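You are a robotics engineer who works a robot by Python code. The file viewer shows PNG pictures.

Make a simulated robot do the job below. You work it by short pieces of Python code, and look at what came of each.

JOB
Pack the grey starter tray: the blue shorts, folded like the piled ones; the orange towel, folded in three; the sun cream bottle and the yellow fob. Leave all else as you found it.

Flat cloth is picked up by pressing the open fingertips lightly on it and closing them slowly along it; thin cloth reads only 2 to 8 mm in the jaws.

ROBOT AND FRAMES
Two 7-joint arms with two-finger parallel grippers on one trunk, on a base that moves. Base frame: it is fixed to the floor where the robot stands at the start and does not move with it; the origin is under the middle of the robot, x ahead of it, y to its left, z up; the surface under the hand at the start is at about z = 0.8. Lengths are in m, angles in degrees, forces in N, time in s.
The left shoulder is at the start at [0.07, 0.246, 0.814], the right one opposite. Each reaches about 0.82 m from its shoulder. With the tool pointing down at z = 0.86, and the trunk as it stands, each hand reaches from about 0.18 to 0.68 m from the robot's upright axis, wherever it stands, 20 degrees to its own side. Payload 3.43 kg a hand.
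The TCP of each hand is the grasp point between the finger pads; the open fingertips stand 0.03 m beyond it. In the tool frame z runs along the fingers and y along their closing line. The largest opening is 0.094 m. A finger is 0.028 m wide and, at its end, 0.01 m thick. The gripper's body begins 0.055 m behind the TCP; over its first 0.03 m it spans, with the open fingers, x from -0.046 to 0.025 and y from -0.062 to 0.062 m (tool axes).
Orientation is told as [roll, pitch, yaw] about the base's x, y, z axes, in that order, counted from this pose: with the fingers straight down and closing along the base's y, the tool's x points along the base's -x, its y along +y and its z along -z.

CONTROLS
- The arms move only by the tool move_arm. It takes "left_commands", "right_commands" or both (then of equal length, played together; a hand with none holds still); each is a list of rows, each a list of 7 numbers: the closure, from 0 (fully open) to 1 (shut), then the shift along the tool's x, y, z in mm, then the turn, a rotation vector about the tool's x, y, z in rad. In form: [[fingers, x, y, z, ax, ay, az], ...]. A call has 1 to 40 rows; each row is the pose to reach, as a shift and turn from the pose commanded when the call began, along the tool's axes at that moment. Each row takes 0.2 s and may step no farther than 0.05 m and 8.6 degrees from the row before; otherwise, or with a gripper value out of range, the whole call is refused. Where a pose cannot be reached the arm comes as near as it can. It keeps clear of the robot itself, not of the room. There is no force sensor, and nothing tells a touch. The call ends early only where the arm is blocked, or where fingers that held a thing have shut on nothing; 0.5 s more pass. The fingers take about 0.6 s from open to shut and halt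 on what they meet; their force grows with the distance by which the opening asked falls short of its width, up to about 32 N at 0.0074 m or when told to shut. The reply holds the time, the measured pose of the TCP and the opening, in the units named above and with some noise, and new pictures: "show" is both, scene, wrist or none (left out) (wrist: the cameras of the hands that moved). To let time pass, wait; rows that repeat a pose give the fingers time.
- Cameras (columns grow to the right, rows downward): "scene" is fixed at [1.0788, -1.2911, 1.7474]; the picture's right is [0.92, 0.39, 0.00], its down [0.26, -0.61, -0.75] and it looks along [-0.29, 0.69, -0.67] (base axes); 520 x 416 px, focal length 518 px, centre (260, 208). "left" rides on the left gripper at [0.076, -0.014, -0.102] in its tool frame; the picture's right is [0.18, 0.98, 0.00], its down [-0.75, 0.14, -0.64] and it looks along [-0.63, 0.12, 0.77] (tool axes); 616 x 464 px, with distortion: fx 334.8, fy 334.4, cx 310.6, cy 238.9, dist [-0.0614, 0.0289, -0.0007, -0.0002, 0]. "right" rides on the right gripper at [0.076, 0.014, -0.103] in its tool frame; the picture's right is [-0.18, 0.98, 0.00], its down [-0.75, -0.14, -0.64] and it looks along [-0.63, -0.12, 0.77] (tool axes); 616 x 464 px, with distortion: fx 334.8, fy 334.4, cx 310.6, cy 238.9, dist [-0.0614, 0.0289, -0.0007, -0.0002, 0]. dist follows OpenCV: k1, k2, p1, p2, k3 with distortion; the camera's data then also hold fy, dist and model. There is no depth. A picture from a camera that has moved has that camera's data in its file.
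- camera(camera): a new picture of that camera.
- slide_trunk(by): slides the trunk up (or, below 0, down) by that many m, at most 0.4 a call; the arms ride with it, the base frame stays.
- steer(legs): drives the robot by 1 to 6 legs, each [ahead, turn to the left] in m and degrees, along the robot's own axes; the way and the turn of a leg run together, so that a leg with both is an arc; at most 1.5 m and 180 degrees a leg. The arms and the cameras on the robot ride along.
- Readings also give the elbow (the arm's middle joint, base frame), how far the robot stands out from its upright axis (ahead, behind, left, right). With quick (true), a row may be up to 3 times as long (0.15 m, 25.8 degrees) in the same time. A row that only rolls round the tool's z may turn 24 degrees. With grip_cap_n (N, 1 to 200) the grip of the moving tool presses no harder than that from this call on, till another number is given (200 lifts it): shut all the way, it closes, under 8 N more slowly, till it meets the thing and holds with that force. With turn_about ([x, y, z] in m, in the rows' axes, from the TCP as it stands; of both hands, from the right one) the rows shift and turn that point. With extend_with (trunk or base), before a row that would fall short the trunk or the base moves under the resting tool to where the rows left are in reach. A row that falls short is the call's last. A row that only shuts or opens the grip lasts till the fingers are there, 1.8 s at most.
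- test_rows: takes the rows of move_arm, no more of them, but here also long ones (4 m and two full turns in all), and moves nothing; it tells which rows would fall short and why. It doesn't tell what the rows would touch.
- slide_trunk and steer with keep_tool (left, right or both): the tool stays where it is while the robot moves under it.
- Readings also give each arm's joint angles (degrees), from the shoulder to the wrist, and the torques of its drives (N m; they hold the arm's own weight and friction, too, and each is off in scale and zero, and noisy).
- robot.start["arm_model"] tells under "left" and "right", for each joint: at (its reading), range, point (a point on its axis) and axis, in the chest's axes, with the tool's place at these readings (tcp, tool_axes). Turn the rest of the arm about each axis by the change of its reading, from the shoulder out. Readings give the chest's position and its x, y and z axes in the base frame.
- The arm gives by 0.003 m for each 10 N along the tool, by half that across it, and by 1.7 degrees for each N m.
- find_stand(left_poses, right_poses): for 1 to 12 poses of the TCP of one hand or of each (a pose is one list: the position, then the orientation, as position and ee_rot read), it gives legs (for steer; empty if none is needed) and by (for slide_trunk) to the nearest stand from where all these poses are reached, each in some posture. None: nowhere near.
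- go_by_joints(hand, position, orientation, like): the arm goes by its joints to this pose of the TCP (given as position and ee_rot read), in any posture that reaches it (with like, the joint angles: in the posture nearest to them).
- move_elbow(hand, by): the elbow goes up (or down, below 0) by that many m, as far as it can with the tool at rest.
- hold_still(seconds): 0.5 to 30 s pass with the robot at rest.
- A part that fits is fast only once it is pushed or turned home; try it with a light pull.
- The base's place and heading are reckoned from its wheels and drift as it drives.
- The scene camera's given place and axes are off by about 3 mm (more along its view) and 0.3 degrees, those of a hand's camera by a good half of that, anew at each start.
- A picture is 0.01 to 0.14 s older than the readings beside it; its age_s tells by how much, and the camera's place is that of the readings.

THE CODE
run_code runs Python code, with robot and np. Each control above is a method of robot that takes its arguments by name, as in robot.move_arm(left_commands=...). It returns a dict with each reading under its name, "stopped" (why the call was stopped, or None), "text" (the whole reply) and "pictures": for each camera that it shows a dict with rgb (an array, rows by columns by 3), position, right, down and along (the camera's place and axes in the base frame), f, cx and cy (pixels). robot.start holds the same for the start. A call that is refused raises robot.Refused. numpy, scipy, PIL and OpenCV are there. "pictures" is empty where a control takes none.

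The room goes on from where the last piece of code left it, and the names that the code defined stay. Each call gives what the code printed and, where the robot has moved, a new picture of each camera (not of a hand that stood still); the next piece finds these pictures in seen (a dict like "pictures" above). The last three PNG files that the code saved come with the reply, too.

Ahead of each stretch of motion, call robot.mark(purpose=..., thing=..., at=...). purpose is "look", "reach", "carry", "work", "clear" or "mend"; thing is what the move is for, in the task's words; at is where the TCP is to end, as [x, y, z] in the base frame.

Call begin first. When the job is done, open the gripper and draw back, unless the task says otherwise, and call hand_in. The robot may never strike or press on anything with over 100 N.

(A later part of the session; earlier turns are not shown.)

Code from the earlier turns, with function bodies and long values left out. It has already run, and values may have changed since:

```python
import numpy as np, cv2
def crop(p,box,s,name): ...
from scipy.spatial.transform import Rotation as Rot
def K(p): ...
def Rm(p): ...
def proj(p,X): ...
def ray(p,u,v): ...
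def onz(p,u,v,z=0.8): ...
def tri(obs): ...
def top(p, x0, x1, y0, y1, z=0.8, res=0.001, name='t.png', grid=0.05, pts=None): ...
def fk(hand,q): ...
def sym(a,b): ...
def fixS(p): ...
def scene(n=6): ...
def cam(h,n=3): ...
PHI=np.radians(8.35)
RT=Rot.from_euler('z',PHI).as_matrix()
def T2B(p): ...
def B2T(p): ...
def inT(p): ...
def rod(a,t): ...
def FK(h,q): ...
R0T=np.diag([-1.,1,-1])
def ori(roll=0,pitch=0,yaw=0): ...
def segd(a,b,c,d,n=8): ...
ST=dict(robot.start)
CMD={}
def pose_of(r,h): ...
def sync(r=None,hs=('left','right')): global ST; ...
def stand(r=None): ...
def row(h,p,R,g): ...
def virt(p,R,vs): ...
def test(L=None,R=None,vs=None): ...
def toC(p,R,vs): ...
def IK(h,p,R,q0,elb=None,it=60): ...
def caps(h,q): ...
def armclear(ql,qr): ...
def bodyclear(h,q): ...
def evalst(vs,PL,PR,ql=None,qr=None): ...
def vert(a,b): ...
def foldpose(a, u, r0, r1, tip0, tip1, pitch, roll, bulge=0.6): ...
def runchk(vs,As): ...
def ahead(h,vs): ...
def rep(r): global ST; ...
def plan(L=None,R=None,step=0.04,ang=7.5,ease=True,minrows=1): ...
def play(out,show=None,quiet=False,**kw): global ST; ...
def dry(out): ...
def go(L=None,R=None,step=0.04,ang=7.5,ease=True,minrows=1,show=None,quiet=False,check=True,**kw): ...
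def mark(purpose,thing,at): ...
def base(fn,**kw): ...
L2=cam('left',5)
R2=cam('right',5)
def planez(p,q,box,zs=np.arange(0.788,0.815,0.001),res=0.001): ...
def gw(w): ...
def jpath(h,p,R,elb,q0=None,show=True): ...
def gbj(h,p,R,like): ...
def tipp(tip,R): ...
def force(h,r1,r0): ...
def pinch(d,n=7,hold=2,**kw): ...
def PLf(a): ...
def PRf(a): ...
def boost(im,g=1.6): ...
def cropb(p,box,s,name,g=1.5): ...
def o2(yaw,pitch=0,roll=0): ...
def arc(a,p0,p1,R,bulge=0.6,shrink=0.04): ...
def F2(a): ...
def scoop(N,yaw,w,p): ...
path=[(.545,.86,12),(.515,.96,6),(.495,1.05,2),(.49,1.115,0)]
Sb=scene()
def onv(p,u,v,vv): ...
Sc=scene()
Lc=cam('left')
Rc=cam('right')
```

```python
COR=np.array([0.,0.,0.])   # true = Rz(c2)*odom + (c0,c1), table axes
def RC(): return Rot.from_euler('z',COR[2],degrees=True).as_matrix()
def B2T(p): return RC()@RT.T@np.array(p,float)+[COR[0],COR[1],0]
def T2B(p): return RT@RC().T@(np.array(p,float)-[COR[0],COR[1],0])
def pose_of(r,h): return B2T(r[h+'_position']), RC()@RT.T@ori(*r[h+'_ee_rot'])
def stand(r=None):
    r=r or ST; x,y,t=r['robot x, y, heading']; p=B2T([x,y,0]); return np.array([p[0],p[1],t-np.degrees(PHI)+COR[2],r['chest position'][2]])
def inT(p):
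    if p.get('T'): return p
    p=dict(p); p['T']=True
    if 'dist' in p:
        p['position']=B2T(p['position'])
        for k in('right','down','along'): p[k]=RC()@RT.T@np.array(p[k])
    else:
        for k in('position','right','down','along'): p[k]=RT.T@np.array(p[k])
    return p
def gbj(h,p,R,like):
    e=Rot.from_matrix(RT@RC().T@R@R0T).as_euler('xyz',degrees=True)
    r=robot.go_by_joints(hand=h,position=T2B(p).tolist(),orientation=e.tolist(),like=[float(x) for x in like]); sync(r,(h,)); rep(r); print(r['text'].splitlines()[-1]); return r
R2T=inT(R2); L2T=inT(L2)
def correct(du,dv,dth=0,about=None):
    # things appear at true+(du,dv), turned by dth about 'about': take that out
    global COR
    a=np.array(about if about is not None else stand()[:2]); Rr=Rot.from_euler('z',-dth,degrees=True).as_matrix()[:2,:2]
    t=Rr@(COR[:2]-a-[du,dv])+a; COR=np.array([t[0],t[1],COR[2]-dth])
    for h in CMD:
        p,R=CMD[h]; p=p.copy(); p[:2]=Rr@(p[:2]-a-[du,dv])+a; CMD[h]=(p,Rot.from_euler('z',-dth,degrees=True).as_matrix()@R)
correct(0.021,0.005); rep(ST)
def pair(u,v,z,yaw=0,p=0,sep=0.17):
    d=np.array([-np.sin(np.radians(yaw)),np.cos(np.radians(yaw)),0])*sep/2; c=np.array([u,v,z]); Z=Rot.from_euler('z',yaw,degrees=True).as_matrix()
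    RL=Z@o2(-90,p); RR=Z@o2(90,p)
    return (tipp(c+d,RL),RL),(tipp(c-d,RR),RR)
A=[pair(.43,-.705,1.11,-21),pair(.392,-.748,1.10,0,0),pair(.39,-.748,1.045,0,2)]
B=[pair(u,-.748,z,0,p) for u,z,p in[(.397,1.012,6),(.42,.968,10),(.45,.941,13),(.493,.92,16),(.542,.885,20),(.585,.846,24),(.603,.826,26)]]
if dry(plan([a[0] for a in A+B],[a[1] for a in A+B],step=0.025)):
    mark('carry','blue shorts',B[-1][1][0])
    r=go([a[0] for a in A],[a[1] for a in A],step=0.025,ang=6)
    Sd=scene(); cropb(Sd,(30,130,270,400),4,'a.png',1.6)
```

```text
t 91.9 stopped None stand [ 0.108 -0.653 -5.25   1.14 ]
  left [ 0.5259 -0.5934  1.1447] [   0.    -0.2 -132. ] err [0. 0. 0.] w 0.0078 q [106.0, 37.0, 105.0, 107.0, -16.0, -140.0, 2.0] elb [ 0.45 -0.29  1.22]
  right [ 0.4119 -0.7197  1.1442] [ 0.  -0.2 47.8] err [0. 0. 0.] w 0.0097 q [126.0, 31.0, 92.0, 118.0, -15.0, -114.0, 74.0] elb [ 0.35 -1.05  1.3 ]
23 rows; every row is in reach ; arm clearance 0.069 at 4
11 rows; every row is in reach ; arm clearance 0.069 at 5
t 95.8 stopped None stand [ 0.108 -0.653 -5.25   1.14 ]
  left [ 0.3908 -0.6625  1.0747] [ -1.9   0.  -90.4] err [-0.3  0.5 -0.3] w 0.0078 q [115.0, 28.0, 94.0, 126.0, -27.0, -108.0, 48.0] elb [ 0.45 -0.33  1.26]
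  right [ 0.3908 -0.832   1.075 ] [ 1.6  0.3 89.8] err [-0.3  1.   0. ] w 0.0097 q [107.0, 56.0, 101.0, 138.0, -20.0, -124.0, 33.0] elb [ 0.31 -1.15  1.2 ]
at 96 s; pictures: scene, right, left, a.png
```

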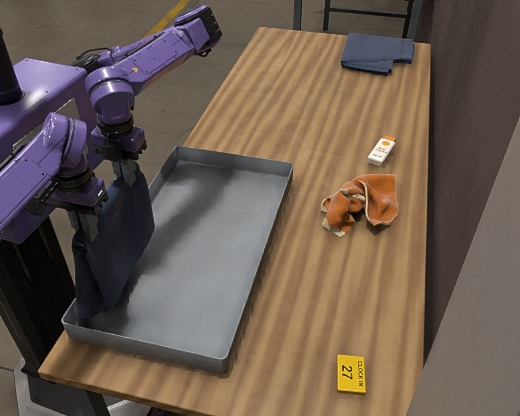

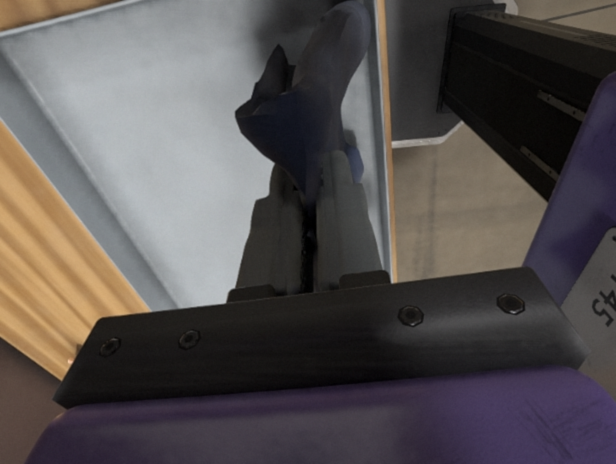

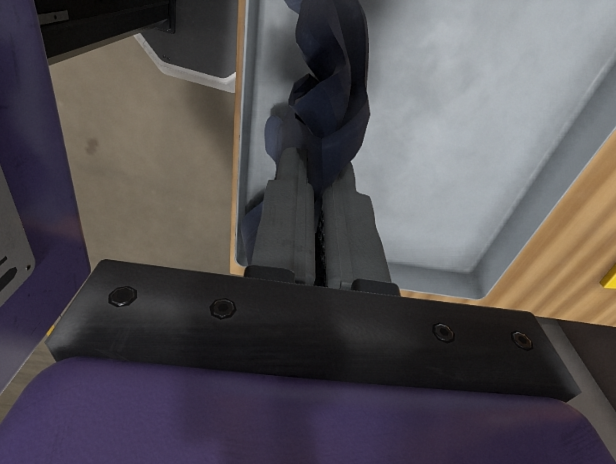

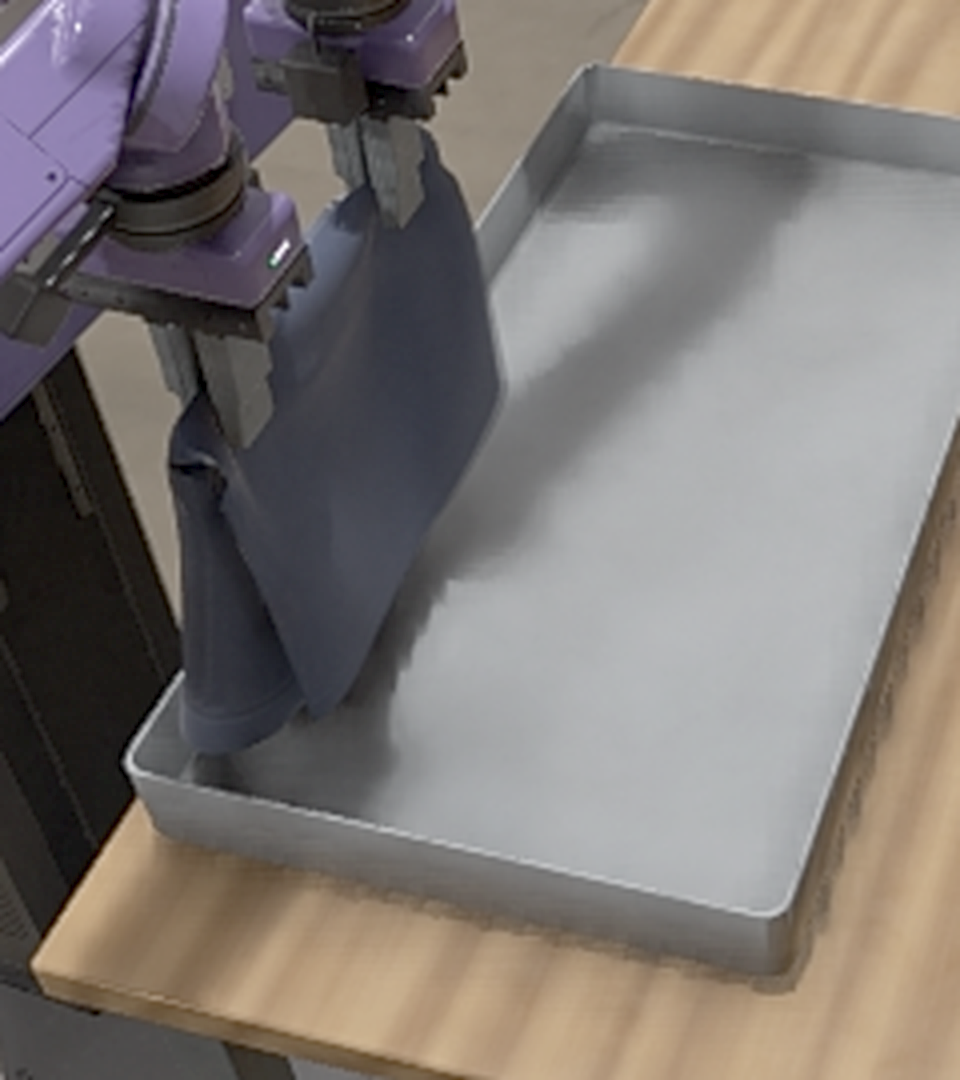

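```python
print('hem',onv(Sd,30+315/4,130+718/4,-.865).round(3),onv(Sd,30+503/4,130+390/4,-.58).round(3),'waist',onv(Sd,30+212/4,130+753/4,-.885).round(3))
B=[pair(u,-.748,z,0,p) for u,z,p in[(.397,1.015,6),(.42,.975,10),(.45,.948,14),(.495,.925,18),(.53,.902,21)]]
r=go([a[0] for a in B],[a[1] for a in B],step=0.02,ang=6)
Sd=scene(); cropb(Sd,(30,150,270,400),4,'a.png',1.6)
```

```text
hem [ 0.411 -0.865  0.866] [ 0.392 -0.58   0.834] waist [ 0.357 -0.885  0.844]
13 rows; every row is in reach ; arm clearance 0.07 at 12
t 99.8 stopped None stand [ 0.108 -0.653 -5.25   1.141]
  left [ 0.541  -0.6626  0.9295] [-21.1   0.2 -90.1] err [ 0.2  0.4 -0.5] w 0.0077 q [89.0, 24.0, 85.0, 91.0, -34.0, -112.0, 19.0] elb [ 0.48 -0.35  1.14]
  right [ 0.5407 -0.8325  0.9302] [21.   0.3 89.8] err [-0.1  0.5  0.2] w 0.0095 q [84.0, 38.0, 92.0, 96.0, -33.0, -127.0, 10.0] elb [ 0.38 -1.08  1.12]
at 100 s; pictures: scene, right, left, a.png
```

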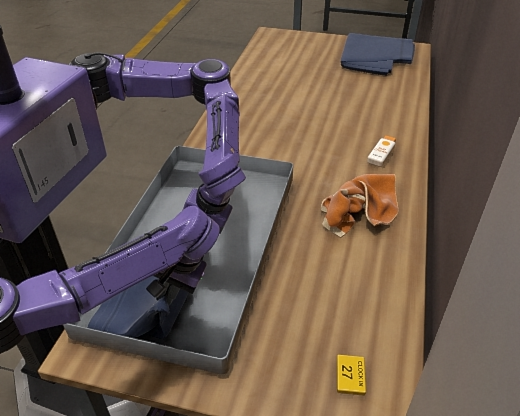

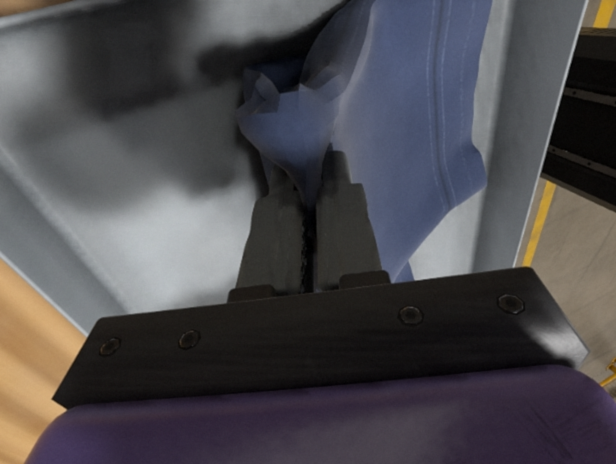

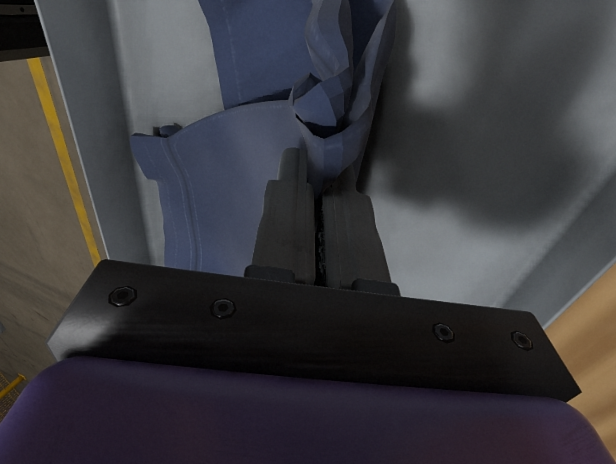

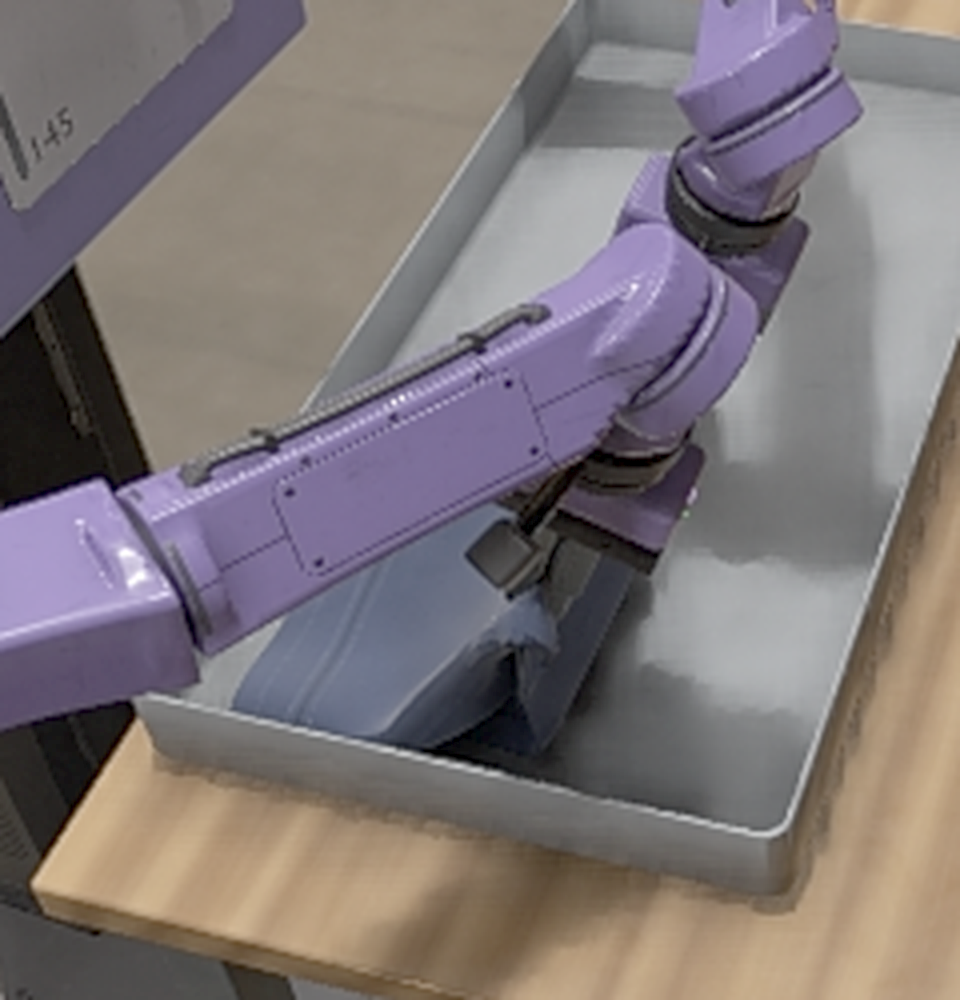

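```python
B=[pair(u,-.748,z,0,p) for u,z,p in[(.565,.868,24),(.588,.842,27),(.598,.825,28)]]
r=go([a[0] for a in B],[a[1] for a in B],step=0.018,ang=6,quiet=True)
C=[pair(u,-.748,z,0,p) for u,z,p in[(.602,.828,28),(.632,.875,24),(.63,.93,12),(.58,1.0,0)]]
gs=[gw(.045),gw(.05),gw(.055),gw(.06)]
mark('clear','blue shorts',C[-1][1][0])
r=go([a[0]+(g,) for a,g in zip(C,gs)],[a[1]+(g,) for a,g in zip(C,gs)],step=0.03)
Se=scene(); Le=cam('left'); Re_=cam('right'); cropb(Se,(30,180,270,400),4,'a.png',1.6)
boost(top(inT(Le),0.28,0.72,-0.95,-0.5,z=0.815,res=0.0005,name=None),1.3).save('b.png')
boost(top(inT(Re_),0.28,0.72,-0.95,-0.5,z=0.815,res=0.0005,name=None),1.3).save('c.png')
```

```text
8 rows; every row is in reach ; arm clearance 0.07 at 7
10 rows; every row is in reach ; arm clearance 0.07 at 0
t 104.8 stopped None stand [ 0.108 -0.653 -5.25   1.14 ]
  left [ 0.5799 -0.6629  1.0303] [  0.1  -0.1 -90. ] err [-0.1  0.1  0.3] w 0.0592 q [103.0, 26.0, 88.0, 97.0, -41.0, -113.0, 24.0] elb [ 0.47 -0.34  1.2 ]
  right [ 0.5798 -0.8327  1.03  ] [ 0.   0.  89.8] err [-0.2  0.3  0. ] w 0.0591 q [93.0, 40.0, 100.0, 102.0, -42.0, -125.0, 12.0] elb [ 0.38 -1.09  1.16]
at 105 s; pictures: scene, right, left, a.png, b.png, c.png
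```

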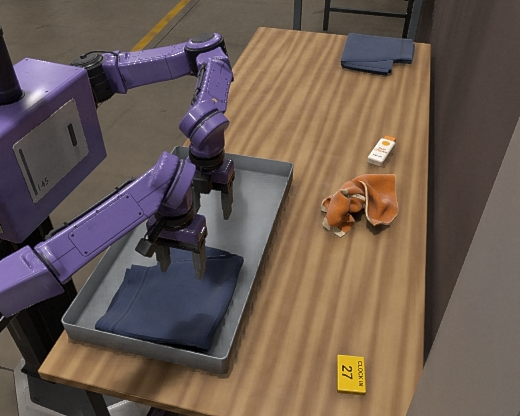

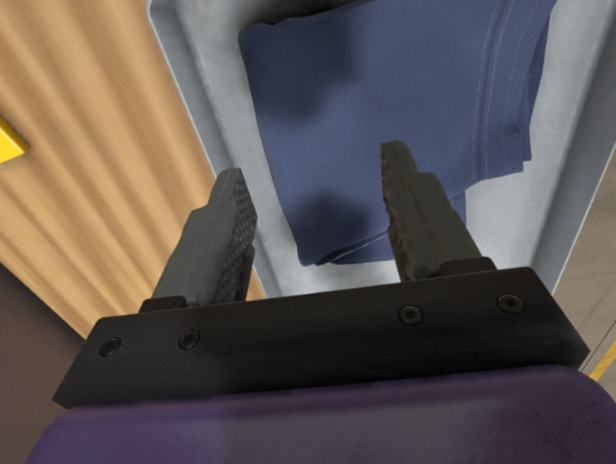

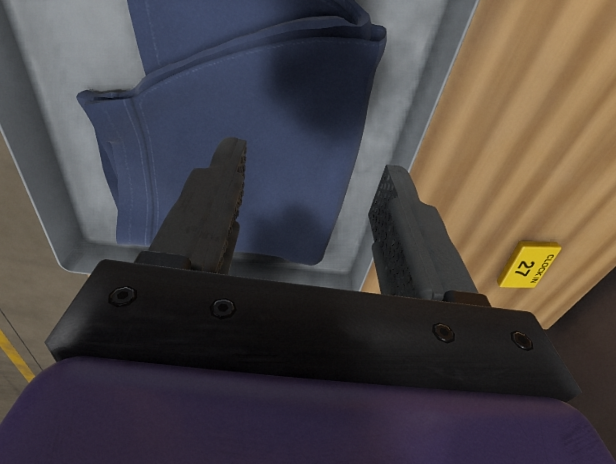

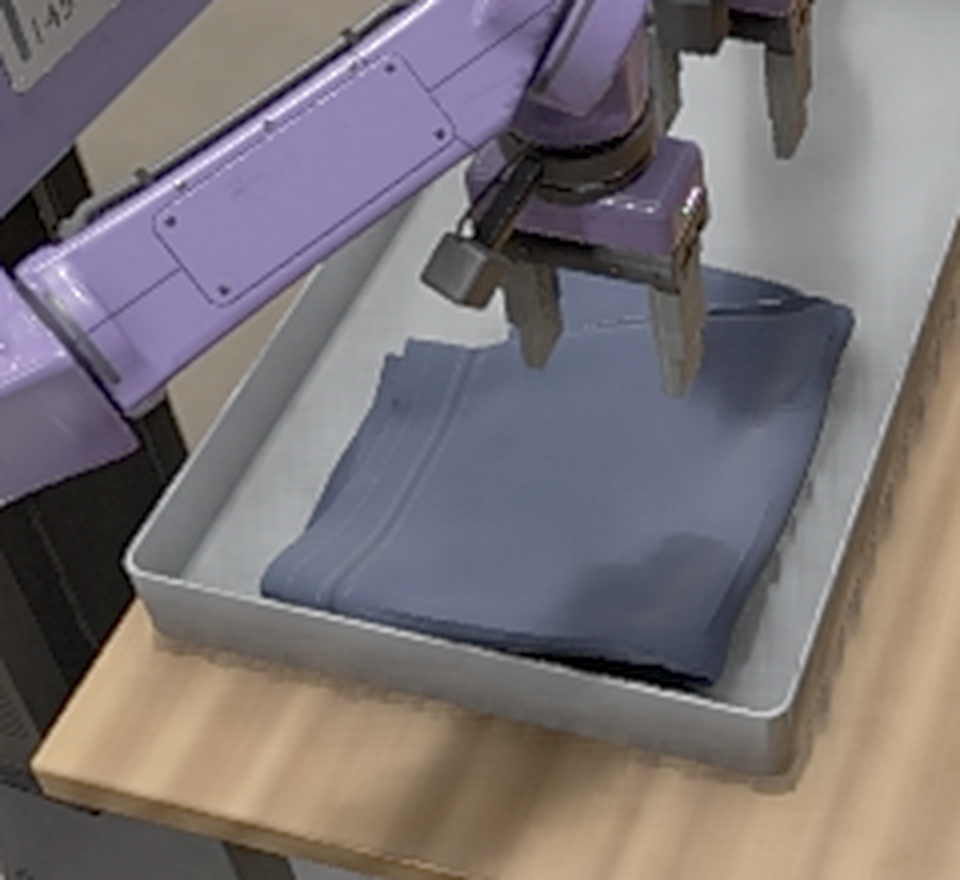

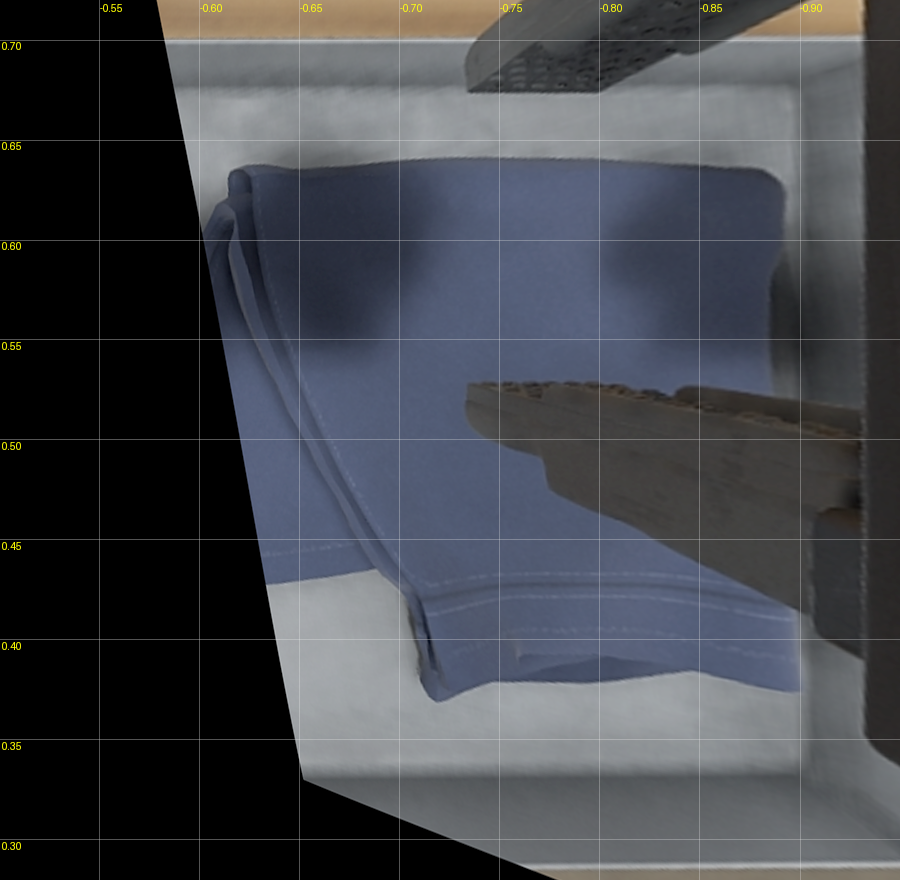

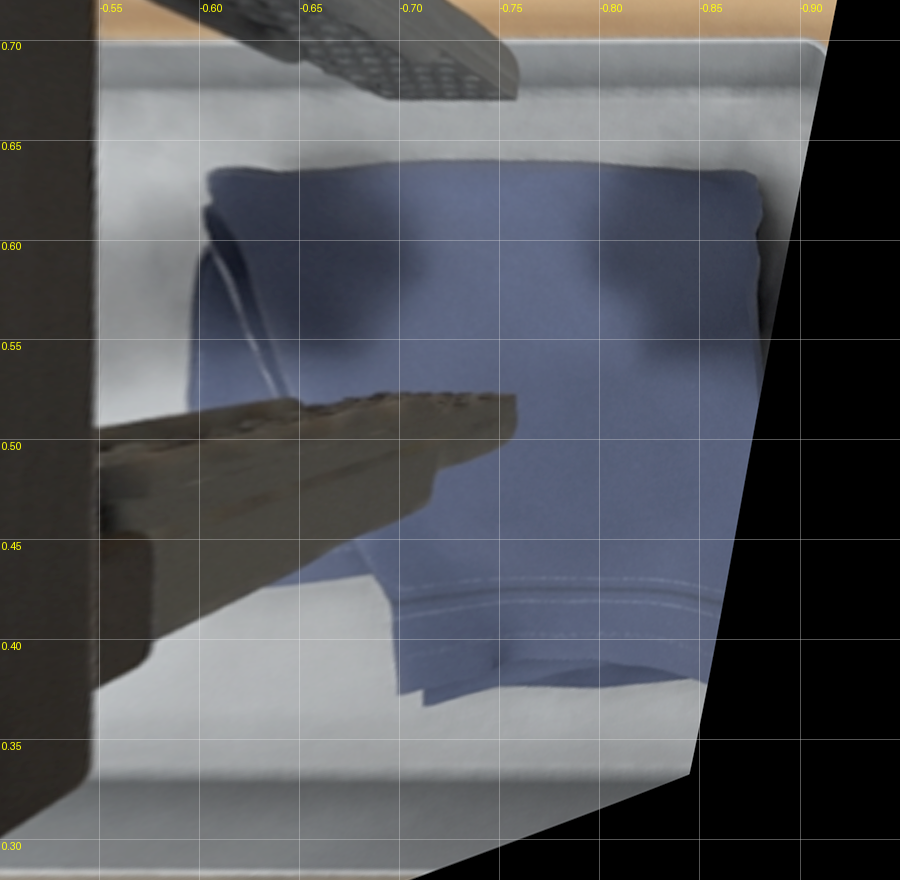

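```python
mark('reach','orange towel',[.85,-.45,.85])
r=go(L=[([.73,-.36,1.04],o2(0,0),0.0)],ang=8)
Lt1=inT(cam('left',5)); St=inT(scene())
cropb(Lt1,(130,20,500,300),3.4,'a.png',1.2)
top(Lt1,0.72,1.06,-0.55,-0.1,z=0.82,res=0.0004,name='b.png')
cropb(St,(310,160,410,250),11,'c.png',1.2)
```

```text
13 rows; every row is in reach ; arm clearance 0.078 at 0
t 108.0 stopped None stand [ 0.108 -0.653 -5.25   1.139]
  left [ 0.7301 -0.3597  1.0402] [-0.1  0.1 -0. ] err [0.1 0.3 0.2] w 0.0939 q [111.0, 49.0, 72.0, 72.0, -39.0, -114.0, 64.0] elb [ 0.42 -0.24  1.21]
  right [ 0.5797 -0.8326  1.0301] [ 0.   0.  89.8] err [-0.3  0.4  0.1] w 0.0591 q [93.0, 40.0, 100.0, 102.0, -41.0, -126.0, 12.0] elb [ 0.38 -1.09  1.16]
at 108 s; pictures: scene, left, a.png, b.png, c.png
```

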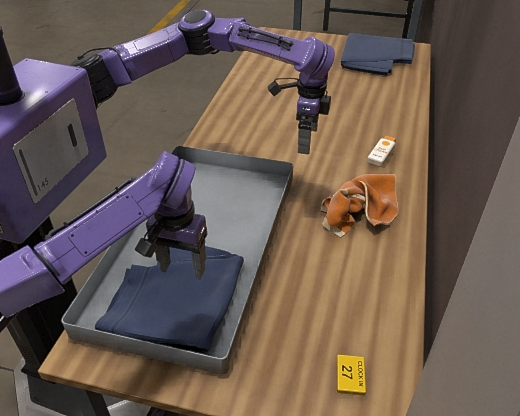

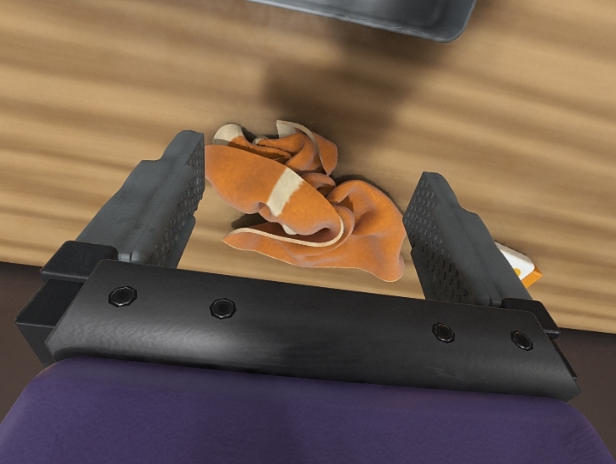

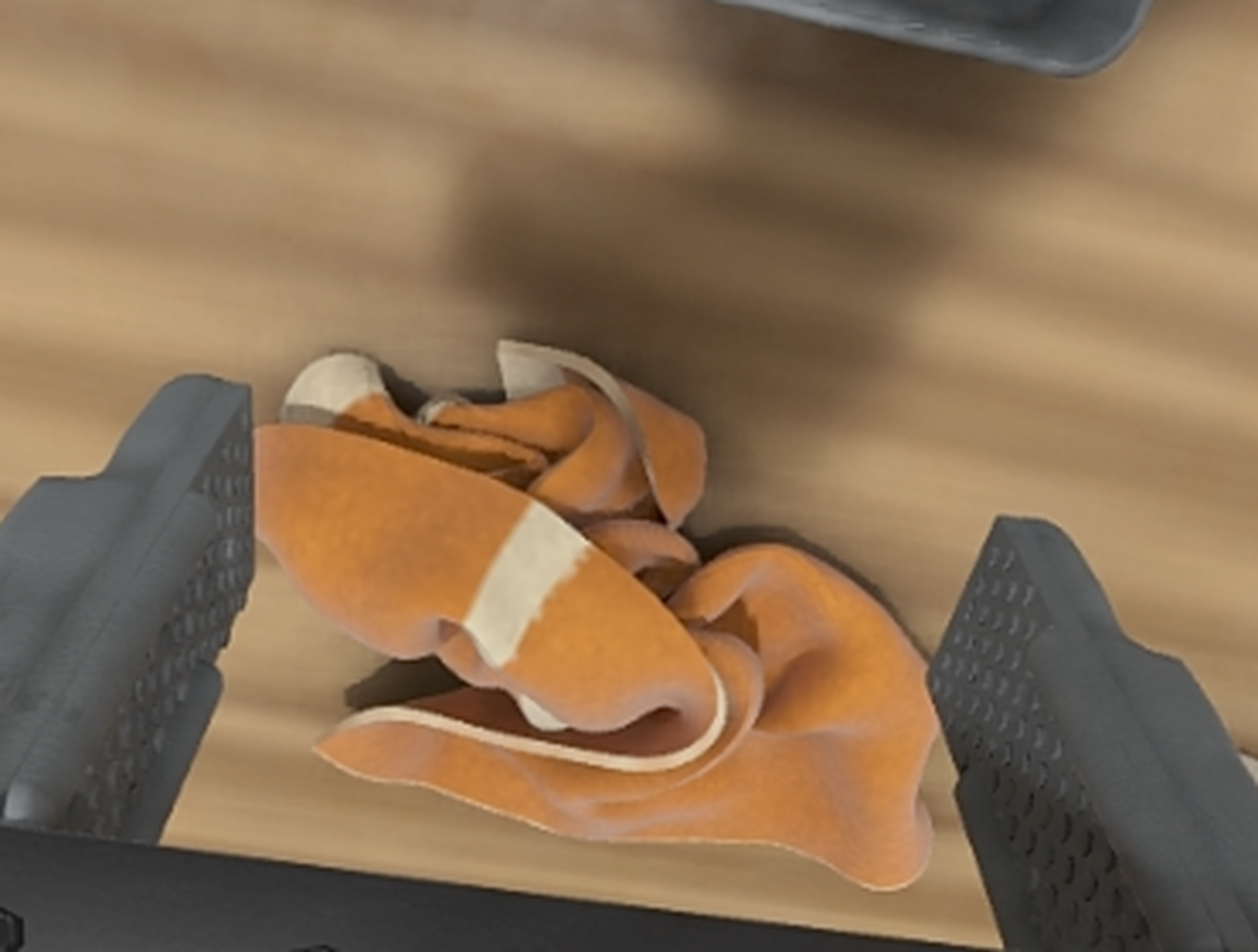

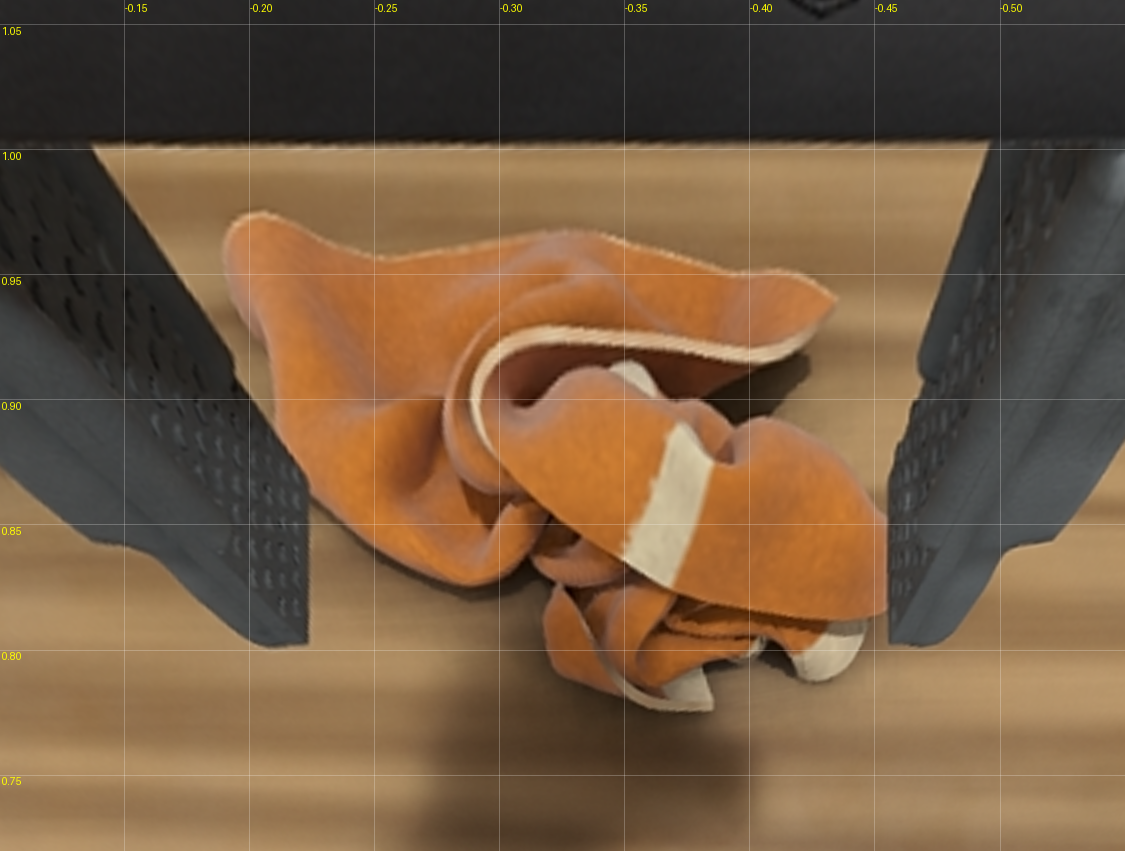

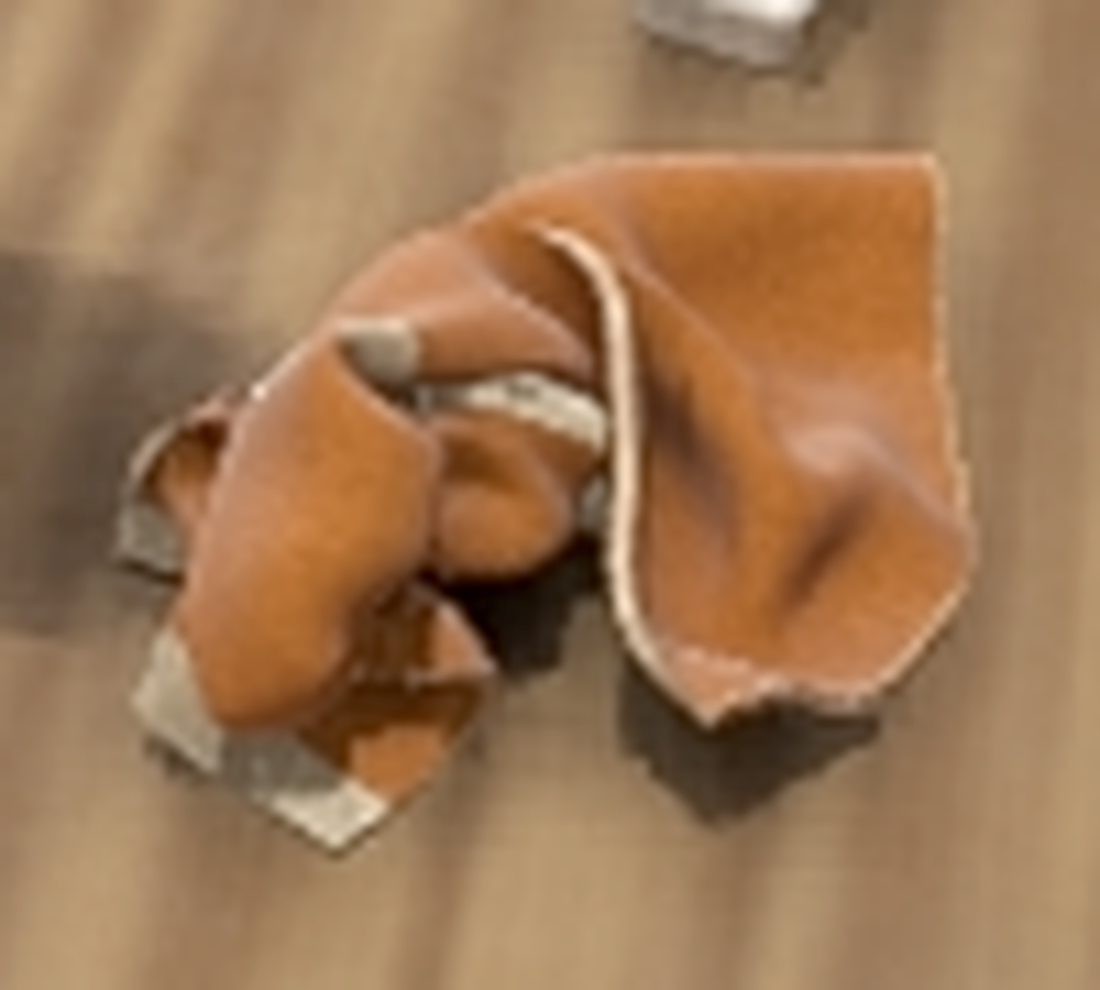

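```python
def PS(x,y): return (St,310+x/11-.5,160+y/11-.5)
def PL(x,y): return (Lt1,130+x/3.4-.5,20+y/3.4-.5)
def show(n,o): X,e=tri(o); print(n,X.round(3),np.array(e).round(1).tolist()); return X
C1=show('C1',[PS(710,727),PL(313,748)])
C2=show('C2',[PS(117,550),PL(499,342)])
show('peak',[PS(935,157),PL(885,890)])
show('stripe/hem',[PS(258,398),PL(535,500)])
print('C3',onz(*PS(337,852),0.803).round(3))
# hem points: intersect left-camera rays with the scene curve
def curve_tri(pl,poly):
    best=None
    poly=np.array(poly,float)
    for a,b in zip(poly[:-1],poly[1:]):
        for s in np.linspace(0,1,21):
            X,e=tri([PS(*(a+(b-a)*s)),pl]); er=np.abs(e).sum()
            if best is None or er<best[0]: best=(er,X)
    return best[1].round(3),round(best[0],1)
hem=[(710,727),(660,675),(628,620),(622,450),(618,300),(590,250),(545,232)]
for q in[(350,720),(400,712),(480,737),(560,757),(640,765),(705,735)]: print('hem',q,curve_tri(PL(*q),hem))
far=[(710,727),(770,690),(860,700),(930,640),(970,560),(950,420),(935,157)]
for q in[(360,778),(430,787),(500,815),(570,838),(700,842),(790,848)]: print('far',q,curve_tri(PL(*q),far))
h2=[(117,550),(125,500),(150,450),(190,415),(235,395)]
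for q in[(560,352),(610,385),(640,440),(675,525)]: print('h2',q,curve_tri(PL(*q),h2))
```

```text
C1 [ 0.928 -0.432  0.833] [[0.0, -0.0], [-0.0, -0.1]]
C2 [ 0.781 -0.385  0.813] [[-0.6, 0.2], [0.4, 1.8]]
peak [ 0.964 -0.206  0.834] [[-0.7, 0.9], [1.0, 2.0]]
stripe/hem [ 0.809 -0.368  0.854] [[-0.7, 0.4], [0.6, 2.2]]
C3 [ 0.849 -0.464  0.803]
hem (350, 720) (array([ 0.914, -0.419,  0.834]), np.float64(2.0))
hem (400, 712) (array([ 0.918, -0.404,  0.819]), np.float64(0.0))
hem (480, 737) (array([ 0.9  , -0.374,  0.848]), np.float64(0.0))
hem (560, 757) (array([ 0.896, -0.348,  0.857]), np.float64(0.2))
hem (640, 765) (array([ 0.893, -0.322,  0.859]), np.float64(0.5))
hem (705, 735) (array([ 0.893, -0.298,  0.838]), np.float64(0.1))
far (360, 778) (array([ 0.941, -0.415,  0.832]), np.float64(0.2))
far (430, 787) (array([ 0.959, -0.391,  0.812]), np.float64(0.0))
far (500, 815) (array([ 0.976, -0.362,  0.805]), np.float64(0.0))
far (570, 838) (array([ 0.985, -0.332,  0.804]), np.float64(0.3))
far (700, 842) (array([ 0.982, -0.277,  0.798]), np.float64(0.3))
far (790, 848) (array([ 0.977, -0.239,  0.8  ]), np.float64(0.1))
h2 (560, 352) (array([ 0.781, -0.367,  0.807]), np.float64(0.0))
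h2 (610, 385) (array([ 0.784, -0.351,  0.818]), np.float64(0.0))
h2 (640, 440) (array([ 0.796, -0.34 ,  0.826]), np.float64(0.1))
h2 (675, 525) (array([ 0.81 , -0.33 ,  0.831]), np.float64(16.1))
at 108 s; pictures: none, as the robot has not moved
```

```python
mark('reach','orange towel',[.93,-.425,.83])
r=base(robot.steer,legs=[[0,90],[0.5,0],[0.117,-82]]); print(r['text'].splitlines()[-1])
Lf=inT(cam('left')); Rf=inT(cam('right')); Sf=inT(scene())
top(Rf,0.28,1.08,-0.5,0.5,z=0.80,res=0.001,name='a.png')
top(Lf,0.28,1.08,-0.1,0.9,z=0.80,res=0.001,name='b.png')
```

```text
t 118.8 stopped None stand [ 0.219 -0.085  3.35   1.139]
  left [0.7862 0.3055 1.0402] [0.2 0.  8.7] err [0. 0. 0.] w 0.0939 q [111.0, 49.0, 72.0, 72.0, -39.0, -113.0, 64.0] elb [0.46 0.38 1.21]
  right [ 0.7093 -0.1851  1.0296] [ 0.1  0.  98.6] err [0. 0. 0.] w 0.0591 q [93.0, 40.0, 99.0, 102.0, -41.0, -125.0, 11.0] elb [ 0.55 -0.47  1.16]
chest axes: [[0.9792, 0.2029, -0.0002], [-0.2029, 0.9792, 0.0003], [0.0002, -0.0002, 1.0]]
at 119 s; pictures: scene, right, left, a.png, b.png
```

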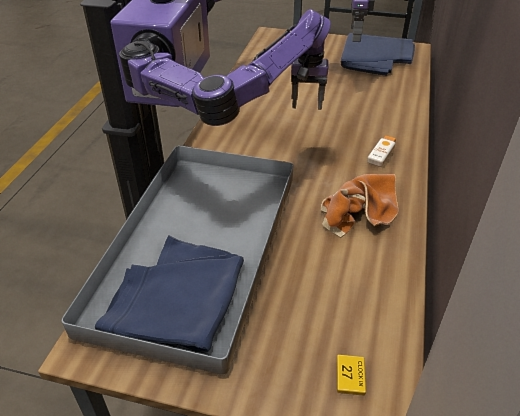

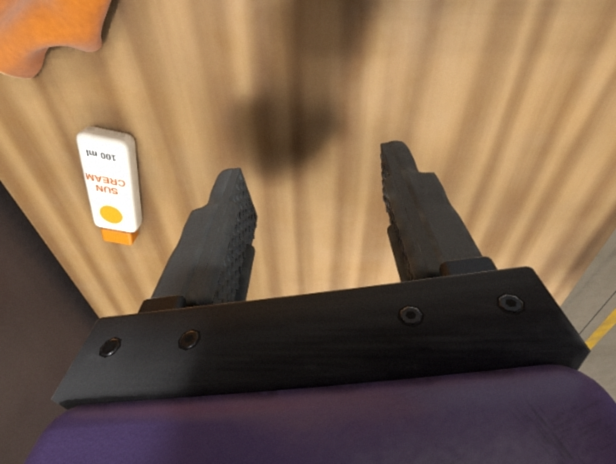

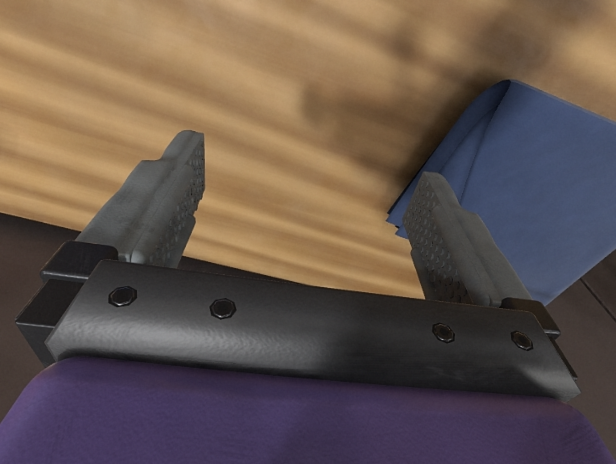

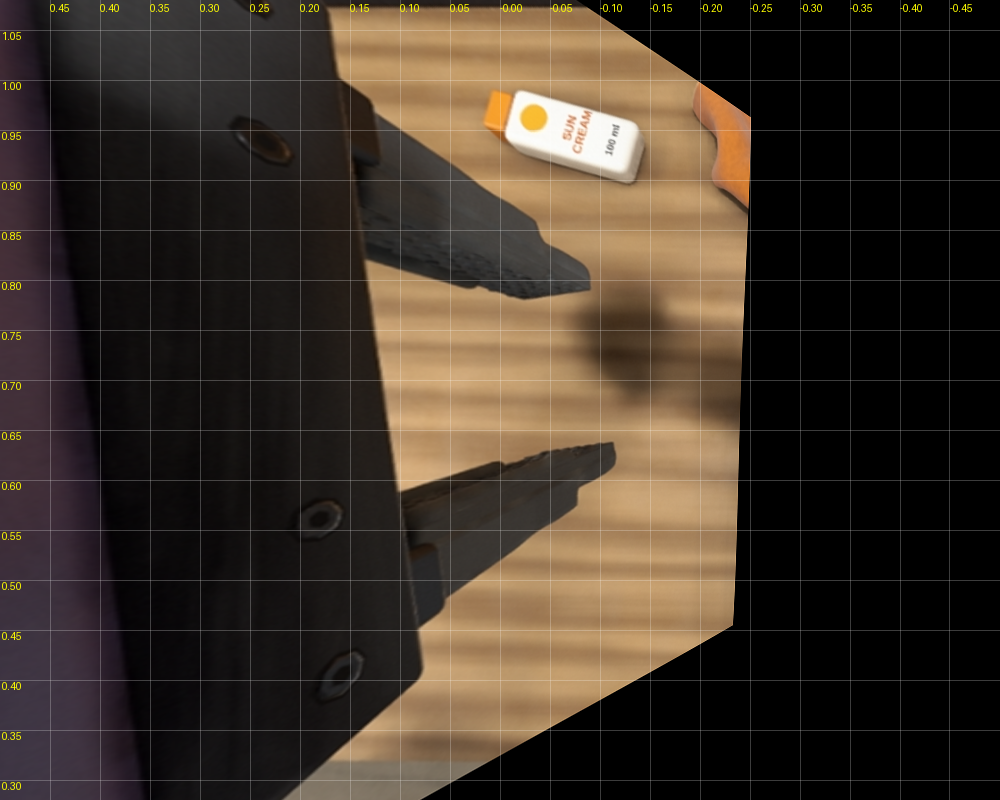

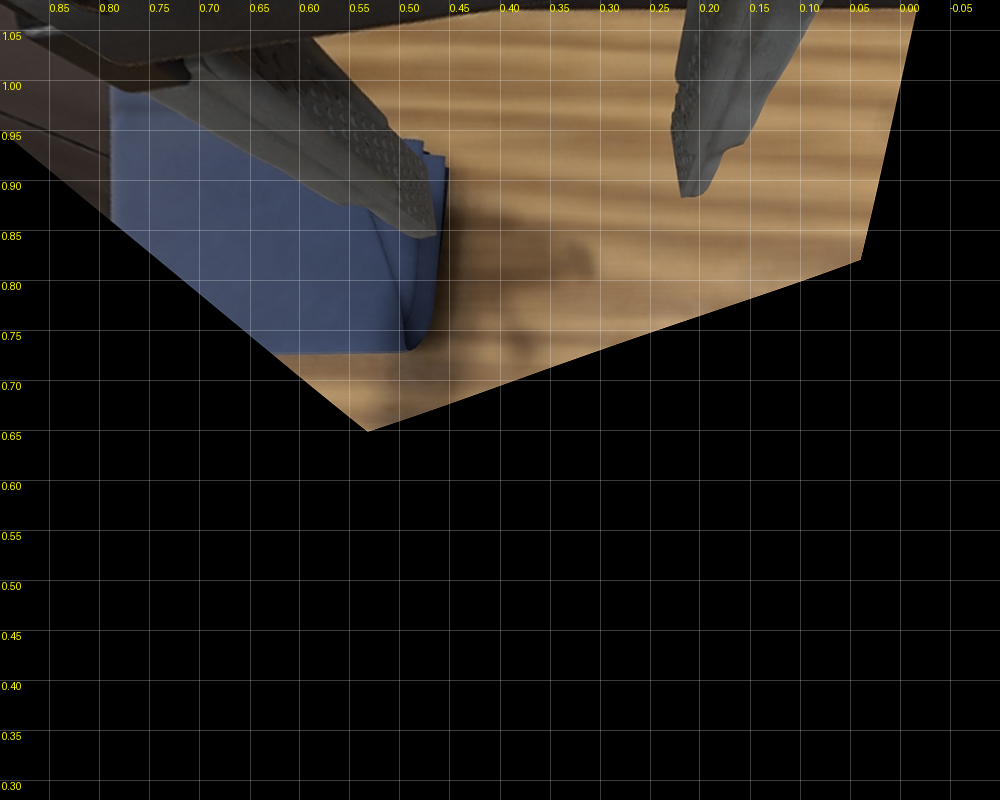

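```python
correct(0.010,-0.002)
Rt=o2(0,-22)
print(test(None,[(tipp([.91,-.428,.895],Rt),Rt),(tipp([.935,-.428,.805],Rt),Rt),(tipp([.935,-.41,.805],Rt),Rt)])['text'])
r=go(R=[(tipp([.86,-.38,.96],o2(25,-15)),o2(25,-15),gw(.065)),(tipp([.905,-.428,.895],Rt),Rt,gw(.065))],ang=8)
Rt2=inT(cam('right',5))
cropb(Rt2,(130,0,500,300),3.2,'a.png',1.2)
top(Rt2,0.8,1.02,-0.52,-0.28,z=0.83,res=0.0003,name='b.png',grid=0.02,pts=[C1])
```

```text
every row is in reach
15 rows; every row is in reach ; arm clearance 0.393 at 0
t 122.3 stopped None stand [ 0.209 -0.083  3.35   1.14 ]
  left [0.7763 0.3078 1.0401] [0.2 0.  8.7] err [ 0.   0.3 -0.1] w 0.0939 q [111.0, 49.0, 72.0, 72.0, -39.0, -113.0, 64.0] elb [0.45 0.38 1.21]
  right [ 0.8939 -0.4275  0.923 ] [ -0.2 -22.   -0.1] err [0.1 0.5 0.2] w 0.0651 q [81.0, 52.0, 98.0, 70.0, -81.0, -80.0, 46.0] elb [ 0.5  -0.52  1.11]
at 122 s; pictures: scene, right, a.png, b.png
```

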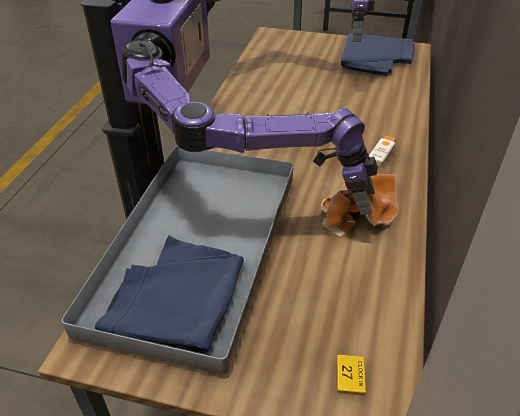

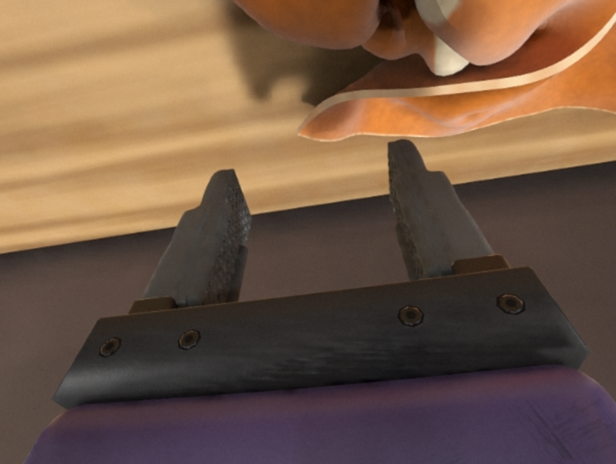

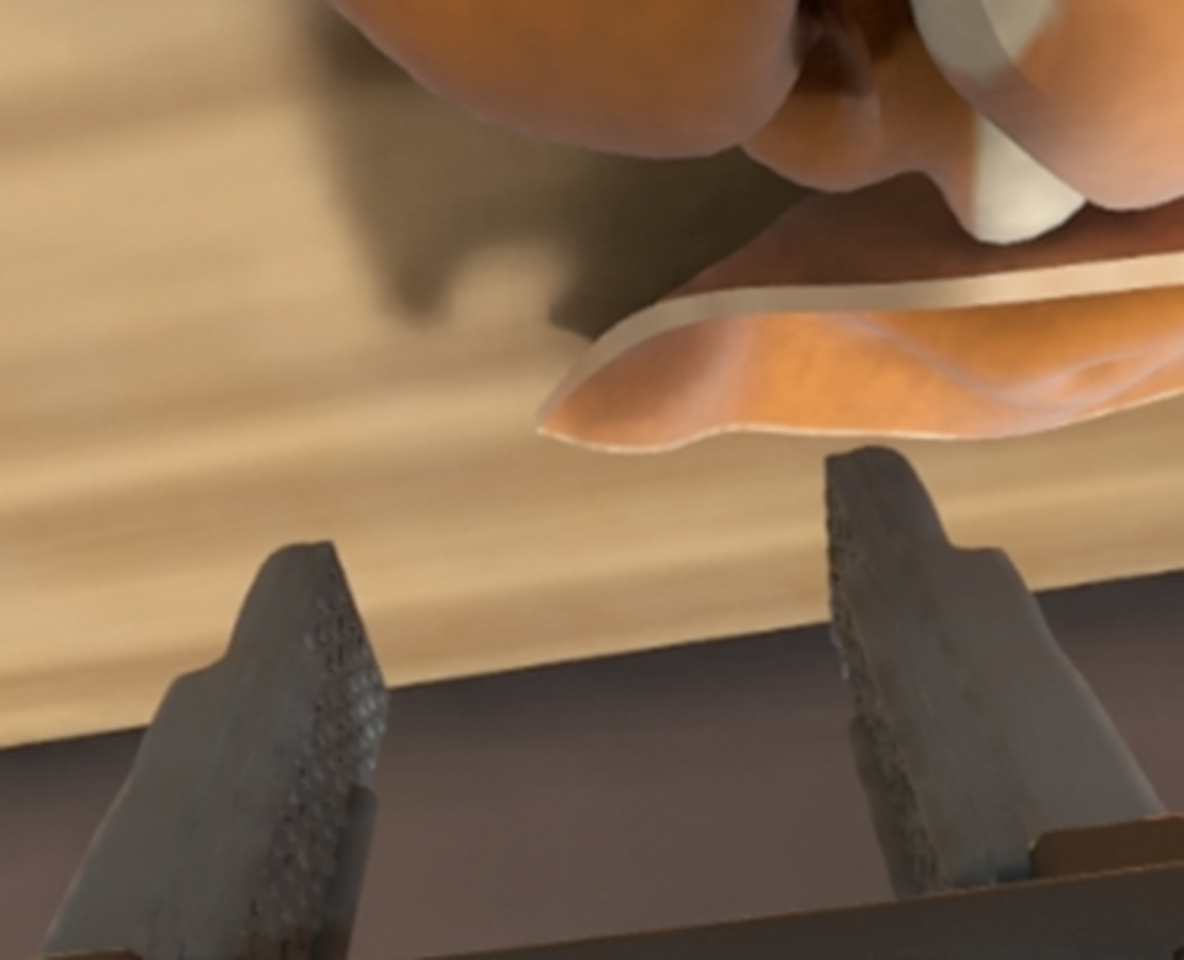

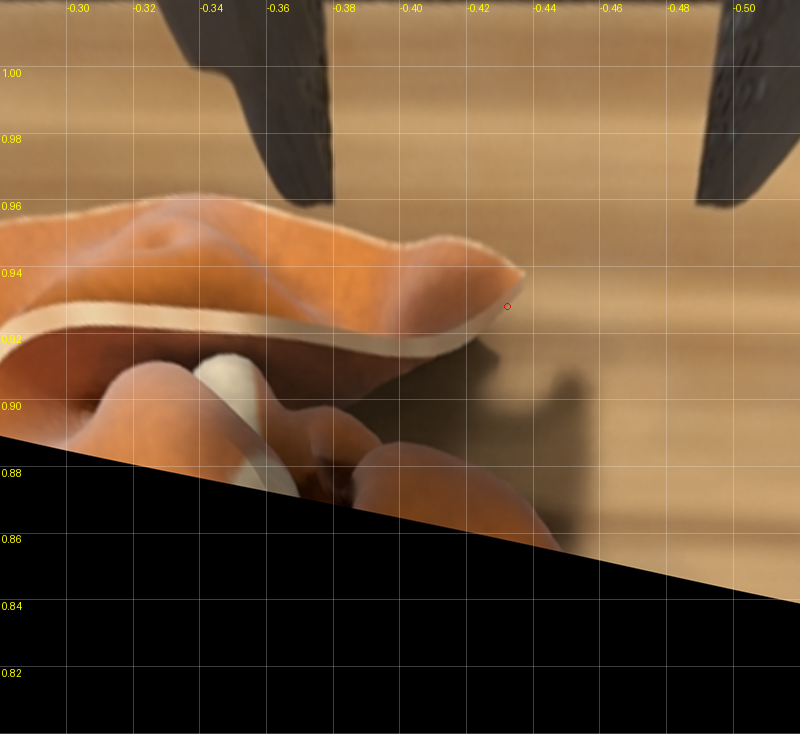

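```python
Rt=o2(0,-20)
r=go(R=[(tipp([.928,-.433,.85],Rt),Rt,gw(.06)),(tipp([.936,-.433,.8075],Rt),Rt,gw(.06))],step=0.02)
cropb(cam('right'),(130,0,500,300),2.5,'a.png',1.3)
```

```text
7 rows; every row is in reach ; arm clearance 0.393 at 0
t 124.2 stopped None stand [ 0.209 -0.083  3.35   1.14 ]
  left [0.776  0.3078 1.0403] [ 0.2 -0.1  8.7] err [-0.3  0.3  0.1] w 0.0939 q [111.0, 49.0, 72.0, 72.0, -39.0, -113.0, 64.0] elb [0.45 0.38 1.21]
  right [ 0.9254 -0.4331  0.8367] [  0.1 -20.1  -0. ] err [-0.4 -0.1  1. ] w 0.0591 q [74.0, 39.0, 97.0, 47.0, -81.0, -70.0, 32.0] elb [ 0.53 -0.47  1.08]
at 124 s; pictures: scene, right, a.png
```

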